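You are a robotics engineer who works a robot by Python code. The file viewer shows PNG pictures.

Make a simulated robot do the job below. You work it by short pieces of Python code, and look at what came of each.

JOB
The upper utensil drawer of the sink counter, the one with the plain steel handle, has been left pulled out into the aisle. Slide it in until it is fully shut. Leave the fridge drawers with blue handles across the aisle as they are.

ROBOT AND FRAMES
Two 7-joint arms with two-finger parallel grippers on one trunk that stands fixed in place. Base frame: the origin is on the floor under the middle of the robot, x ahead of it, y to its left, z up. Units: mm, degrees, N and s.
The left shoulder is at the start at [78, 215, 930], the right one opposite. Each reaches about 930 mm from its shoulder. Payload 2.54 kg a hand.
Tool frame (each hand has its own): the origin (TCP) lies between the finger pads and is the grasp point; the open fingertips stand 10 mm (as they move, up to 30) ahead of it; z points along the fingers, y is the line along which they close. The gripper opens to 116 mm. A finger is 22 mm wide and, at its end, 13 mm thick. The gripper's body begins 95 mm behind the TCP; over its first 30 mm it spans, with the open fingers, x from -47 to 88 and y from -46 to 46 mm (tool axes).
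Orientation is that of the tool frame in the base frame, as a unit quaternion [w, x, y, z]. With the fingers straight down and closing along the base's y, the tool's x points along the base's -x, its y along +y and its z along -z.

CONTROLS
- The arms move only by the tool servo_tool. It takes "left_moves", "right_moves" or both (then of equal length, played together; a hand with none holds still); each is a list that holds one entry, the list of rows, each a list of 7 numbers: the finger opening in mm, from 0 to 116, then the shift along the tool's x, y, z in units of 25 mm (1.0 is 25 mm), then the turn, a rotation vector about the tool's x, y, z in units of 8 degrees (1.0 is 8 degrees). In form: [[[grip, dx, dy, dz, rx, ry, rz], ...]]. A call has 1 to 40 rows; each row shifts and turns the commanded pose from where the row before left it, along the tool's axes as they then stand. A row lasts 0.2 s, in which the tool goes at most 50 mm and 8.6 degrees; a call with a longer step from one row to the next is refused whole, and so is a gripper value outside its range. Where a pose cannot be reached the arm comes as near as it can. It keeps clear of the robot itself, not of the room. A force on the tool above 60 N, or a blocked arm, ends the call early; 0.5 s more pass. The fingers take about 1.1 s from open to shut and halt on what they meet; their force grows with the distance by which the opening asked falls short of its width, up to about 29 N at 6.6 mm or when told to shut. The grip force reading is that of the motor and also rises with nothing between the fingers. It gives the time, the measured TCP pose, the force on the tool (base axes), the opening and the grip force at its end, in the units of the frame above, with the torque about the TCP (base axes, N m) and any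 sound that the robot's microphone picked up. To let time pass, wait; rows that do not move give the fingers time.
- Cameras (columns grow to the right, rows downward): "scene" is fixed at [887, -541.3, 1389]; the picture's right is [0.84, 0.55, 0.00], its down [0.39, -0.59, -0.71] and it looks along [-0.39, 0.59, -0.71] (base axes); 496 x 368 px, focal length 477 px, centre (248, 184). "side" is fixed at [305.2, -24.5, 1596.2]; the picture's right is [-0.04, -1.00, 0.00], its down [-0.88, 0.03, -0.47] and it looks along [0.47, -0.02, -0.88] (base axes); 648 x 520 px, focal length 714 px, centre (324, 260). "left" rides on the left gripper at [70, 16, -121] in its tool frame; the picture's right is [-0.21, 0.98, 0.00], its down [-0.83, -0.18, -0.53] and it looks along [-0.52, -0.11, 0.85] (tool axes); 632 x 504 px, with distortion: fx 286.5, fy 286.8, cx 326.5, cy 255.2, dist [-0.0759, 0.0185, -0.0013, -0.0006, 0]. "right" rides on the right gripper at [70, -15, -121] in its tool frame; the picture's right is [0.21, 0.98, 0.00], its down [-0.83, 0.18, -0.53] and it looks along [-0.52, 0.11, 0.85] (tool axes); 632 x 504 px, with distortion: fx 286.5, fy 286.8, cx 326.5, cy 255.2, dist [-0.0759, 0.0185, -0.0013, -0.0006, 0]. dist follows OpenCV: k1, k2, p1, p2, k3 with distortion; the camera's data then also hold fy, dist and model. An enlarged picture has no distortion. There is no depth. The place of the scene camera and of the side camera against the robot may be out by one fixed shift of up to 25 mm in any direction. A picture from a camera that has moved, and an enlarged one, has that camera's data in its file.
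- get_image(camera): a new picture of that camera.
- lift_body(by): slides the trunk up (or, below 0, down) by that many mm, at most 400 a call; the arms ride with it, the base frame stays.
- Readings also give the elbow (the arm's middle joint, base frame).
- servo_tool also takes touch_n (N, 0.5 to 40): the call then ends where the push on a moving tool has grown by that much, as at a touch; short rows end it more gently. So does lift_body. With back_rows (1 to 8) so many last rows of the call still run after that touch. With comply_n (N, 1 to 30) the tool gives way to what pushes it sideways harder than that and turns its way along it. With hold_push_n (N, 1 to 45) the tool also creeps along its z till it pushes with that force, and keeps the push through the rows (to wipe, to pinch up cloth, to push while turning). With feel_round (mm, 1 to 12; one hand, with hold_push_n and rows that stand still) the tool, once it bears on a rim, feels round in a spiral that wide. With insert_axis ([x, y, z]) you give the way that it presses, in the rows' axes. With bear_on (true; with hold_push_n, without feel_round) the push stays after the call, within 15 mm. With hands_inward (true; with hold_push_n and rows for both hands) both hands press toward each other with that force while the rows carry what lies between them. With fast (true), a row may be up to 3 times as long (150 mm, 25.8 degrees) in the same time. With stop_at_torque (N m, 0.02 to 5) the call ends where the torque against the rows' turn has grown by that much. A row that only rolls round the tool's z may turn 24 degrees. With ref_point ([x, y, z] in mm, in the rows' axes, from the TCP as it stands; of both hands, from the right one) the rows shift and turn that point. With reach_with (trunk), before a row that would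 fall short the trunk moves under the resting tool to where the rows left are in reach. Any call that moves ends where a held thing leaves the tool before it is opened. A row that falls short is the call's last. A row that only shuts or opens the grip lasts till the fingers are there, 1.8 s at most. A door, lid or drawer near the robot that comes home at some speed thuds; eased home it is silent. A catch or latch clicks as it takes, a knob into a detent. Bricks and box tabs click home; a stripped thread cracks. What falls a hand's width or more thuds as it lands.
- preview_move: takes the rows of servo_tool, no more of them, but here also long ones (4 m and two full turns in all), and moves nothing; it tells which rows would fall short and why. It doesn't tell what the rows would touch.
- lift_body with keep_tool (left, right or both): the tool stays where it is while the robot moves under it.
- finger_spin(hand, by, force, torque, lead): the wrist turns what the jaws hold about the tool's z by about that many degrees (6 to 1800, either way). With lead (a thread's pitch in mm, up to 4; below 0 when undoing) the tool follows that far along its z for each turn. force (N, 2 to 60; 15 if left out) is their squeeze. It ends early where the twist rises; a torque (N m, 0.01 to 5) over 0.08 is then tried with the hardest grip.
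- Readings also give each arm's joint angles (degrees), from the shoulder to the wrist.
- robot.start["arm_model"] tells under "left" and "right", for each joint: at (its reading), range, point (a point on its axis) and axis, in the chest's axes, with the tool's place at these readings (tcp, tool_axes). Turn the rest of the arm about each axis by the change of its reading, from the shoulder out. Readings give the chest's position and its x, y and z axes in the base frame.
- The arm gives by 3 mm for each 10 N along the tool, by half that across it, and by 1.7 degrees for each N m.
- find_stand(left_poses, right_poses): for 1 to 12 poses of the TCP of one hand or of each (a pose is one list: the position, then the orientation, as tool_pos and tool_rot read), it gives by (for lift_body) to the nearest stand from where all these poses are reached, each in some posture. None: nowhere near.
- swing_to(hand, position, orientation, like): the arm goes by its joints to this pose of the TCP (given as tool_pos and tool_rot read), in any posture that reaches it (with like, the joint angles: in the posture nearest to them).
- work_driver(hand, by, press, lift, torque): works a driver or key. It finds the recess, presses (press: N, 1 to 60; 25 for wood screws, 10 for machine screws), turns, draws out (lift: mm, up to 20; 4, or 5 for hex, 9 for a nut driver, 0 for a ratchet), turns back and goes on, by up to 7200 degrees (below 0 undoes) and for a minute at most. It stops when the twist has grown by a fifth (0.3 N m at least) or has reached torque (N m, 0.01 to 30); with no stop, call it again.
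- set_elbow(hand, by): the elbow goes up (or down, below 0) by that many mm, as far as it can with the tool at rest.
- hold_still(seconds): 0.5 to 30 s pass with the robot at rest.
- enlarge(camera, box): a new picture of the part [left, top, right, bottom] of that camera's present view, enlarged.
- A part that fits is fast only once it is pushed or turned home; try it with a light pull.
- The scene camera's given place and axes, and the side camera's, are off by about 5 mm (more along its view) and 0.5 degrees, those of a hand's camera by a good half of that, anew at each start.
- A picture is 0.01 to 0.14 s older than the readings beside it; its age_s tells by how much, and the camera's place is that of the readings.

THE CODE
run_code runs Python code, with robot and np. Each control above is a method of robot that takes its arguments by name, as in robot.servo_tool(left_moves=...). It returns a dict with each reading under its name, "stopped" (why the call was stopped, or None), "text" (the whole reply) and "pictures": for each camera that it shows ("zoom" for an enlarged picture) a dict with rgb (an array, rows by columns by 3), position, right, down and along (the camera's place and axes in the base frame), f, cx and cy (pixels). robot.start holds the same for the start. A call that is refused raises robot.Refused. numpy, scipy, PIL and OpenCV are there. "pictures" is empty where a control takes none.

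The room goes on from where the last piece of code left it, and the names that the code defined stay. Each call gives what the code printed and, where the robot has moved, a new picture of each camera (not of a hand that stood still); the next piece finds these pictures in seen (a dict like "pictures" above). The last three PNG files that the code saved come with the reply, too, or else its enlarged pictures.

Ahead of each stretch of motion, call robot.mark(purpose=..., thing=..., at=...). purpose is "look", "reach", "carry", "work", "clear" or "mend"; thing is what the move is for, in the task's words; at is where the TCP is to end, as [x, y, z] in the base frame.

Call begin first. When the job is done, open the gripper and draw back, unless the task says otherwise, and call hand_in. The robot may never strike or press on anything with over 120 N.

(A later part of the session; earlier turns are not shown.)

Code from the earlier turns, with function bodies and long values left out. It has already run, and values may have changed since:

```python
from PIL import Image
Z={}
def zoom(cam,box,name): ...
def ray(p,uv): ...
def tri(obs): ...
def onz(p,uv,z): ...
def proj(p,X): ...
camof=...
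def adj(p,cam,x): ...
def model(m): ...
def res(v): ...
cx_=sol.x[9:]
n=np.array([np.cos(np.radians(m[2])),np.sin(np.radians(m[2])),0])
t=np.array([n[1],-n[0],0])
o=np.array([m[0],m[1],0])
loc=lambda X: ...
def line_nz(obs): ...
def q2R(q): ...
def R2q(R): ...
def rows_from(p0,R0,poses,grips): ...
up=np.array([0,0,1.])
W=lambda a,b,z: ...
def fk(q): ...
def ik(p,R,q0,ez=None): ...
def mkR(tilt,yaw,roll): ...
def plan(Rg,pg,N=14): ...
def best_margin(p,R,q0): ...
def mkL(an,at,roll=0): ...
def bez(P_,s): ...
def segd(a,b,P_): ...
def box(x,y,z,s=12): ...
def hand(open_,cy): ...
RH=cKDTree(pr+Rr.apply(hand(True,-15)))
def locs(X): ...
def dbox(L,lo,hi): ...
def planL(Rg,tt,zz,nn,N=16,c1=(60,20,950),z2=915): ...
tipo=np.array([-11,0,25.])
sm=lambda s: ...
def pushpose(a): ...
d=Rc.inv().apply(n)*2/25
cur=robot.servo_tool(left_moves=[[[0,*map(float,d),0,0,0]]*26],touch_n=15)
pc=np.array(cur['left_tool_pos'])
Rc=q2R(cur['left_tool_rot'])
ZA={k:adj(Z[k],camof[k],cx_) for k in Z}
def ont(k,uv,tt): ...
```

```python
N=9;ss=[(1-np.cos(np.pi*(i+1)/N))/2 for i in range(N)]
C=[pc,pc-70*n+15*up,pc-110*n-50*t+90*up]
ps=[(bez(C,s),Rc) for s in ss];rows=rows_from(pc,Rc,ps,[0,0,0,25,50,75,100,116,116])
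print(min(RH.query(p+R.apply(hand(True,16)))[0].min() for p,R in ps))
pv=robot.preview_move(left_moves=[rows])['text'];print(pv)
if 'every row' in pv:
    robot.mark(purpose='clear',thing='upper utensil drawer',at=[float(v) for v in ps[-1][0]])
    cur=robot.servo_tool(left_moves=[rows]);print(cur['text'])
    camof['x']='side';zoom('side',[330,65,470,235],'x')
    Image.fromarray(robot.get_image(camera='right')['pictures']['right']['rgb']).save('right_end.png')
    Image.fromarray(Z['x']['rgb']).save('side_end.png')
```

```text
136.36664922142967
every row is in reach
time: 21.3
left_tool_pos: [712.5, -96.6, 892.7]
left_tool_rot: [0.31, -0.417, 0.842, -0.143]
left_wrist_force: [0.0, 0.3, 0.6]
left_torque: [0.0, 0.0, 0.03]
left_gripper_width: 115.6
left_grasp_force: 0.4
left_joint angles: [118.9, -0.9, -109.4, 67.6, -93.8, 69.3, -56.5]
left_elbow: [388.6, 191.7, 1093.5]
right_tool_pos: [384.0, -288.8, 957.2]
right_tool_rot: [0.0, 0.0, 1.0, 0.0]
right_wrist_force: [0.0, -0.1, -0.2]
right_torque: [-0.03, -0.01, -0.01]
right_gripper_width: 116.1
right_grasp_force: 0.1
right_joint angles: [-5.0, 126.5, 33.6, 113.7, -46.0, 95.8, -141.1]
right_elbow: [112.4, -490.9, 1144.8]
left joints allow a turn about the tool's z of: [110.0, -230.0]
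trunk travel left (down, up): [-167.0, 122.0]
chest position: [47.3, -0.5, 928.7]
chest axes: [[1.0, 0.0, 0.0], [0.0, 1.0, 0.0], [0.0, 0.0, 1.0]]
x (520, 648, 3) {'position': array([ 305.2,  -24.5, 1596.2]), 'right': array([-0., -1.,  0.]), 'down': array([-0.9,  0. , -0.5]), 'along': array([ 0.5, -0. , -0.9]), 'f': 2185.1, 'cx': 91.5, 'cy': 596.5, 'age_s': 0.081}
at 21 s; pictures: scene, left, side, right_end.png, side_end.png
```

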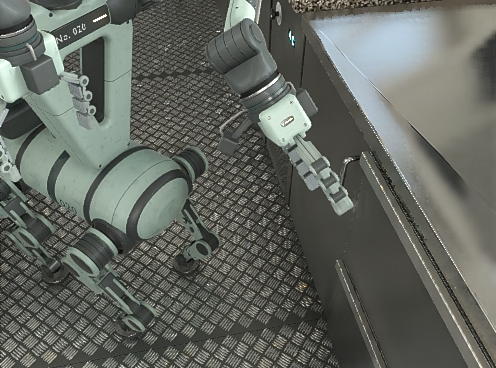

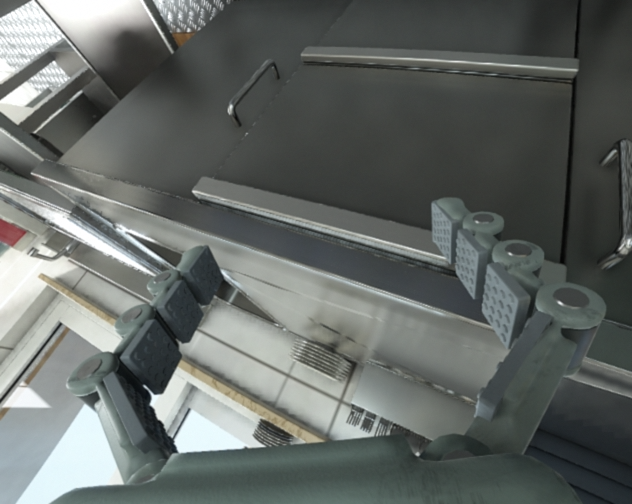

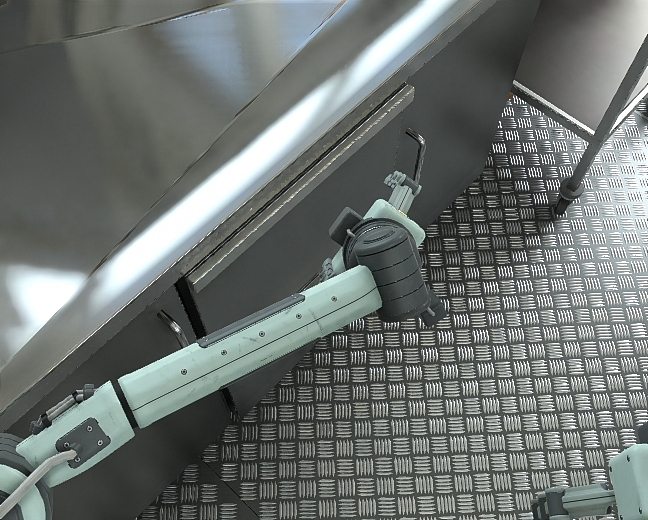

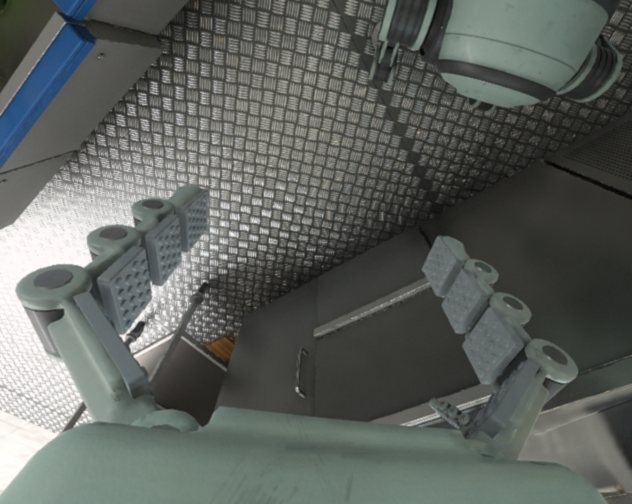

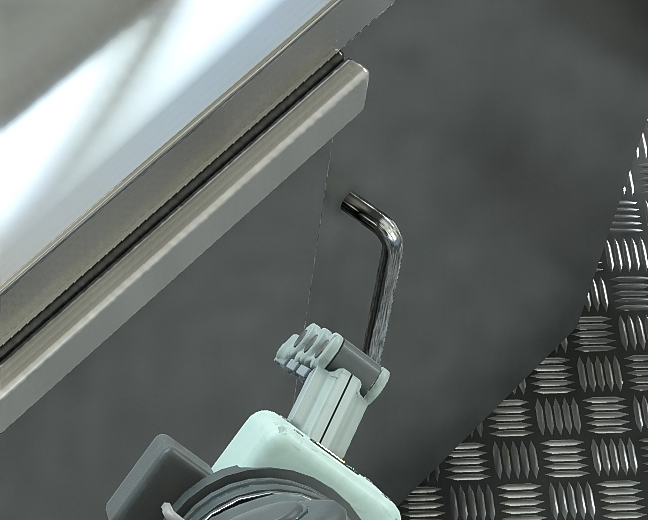

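Request:
hand_in()

```text
Handed in.
```

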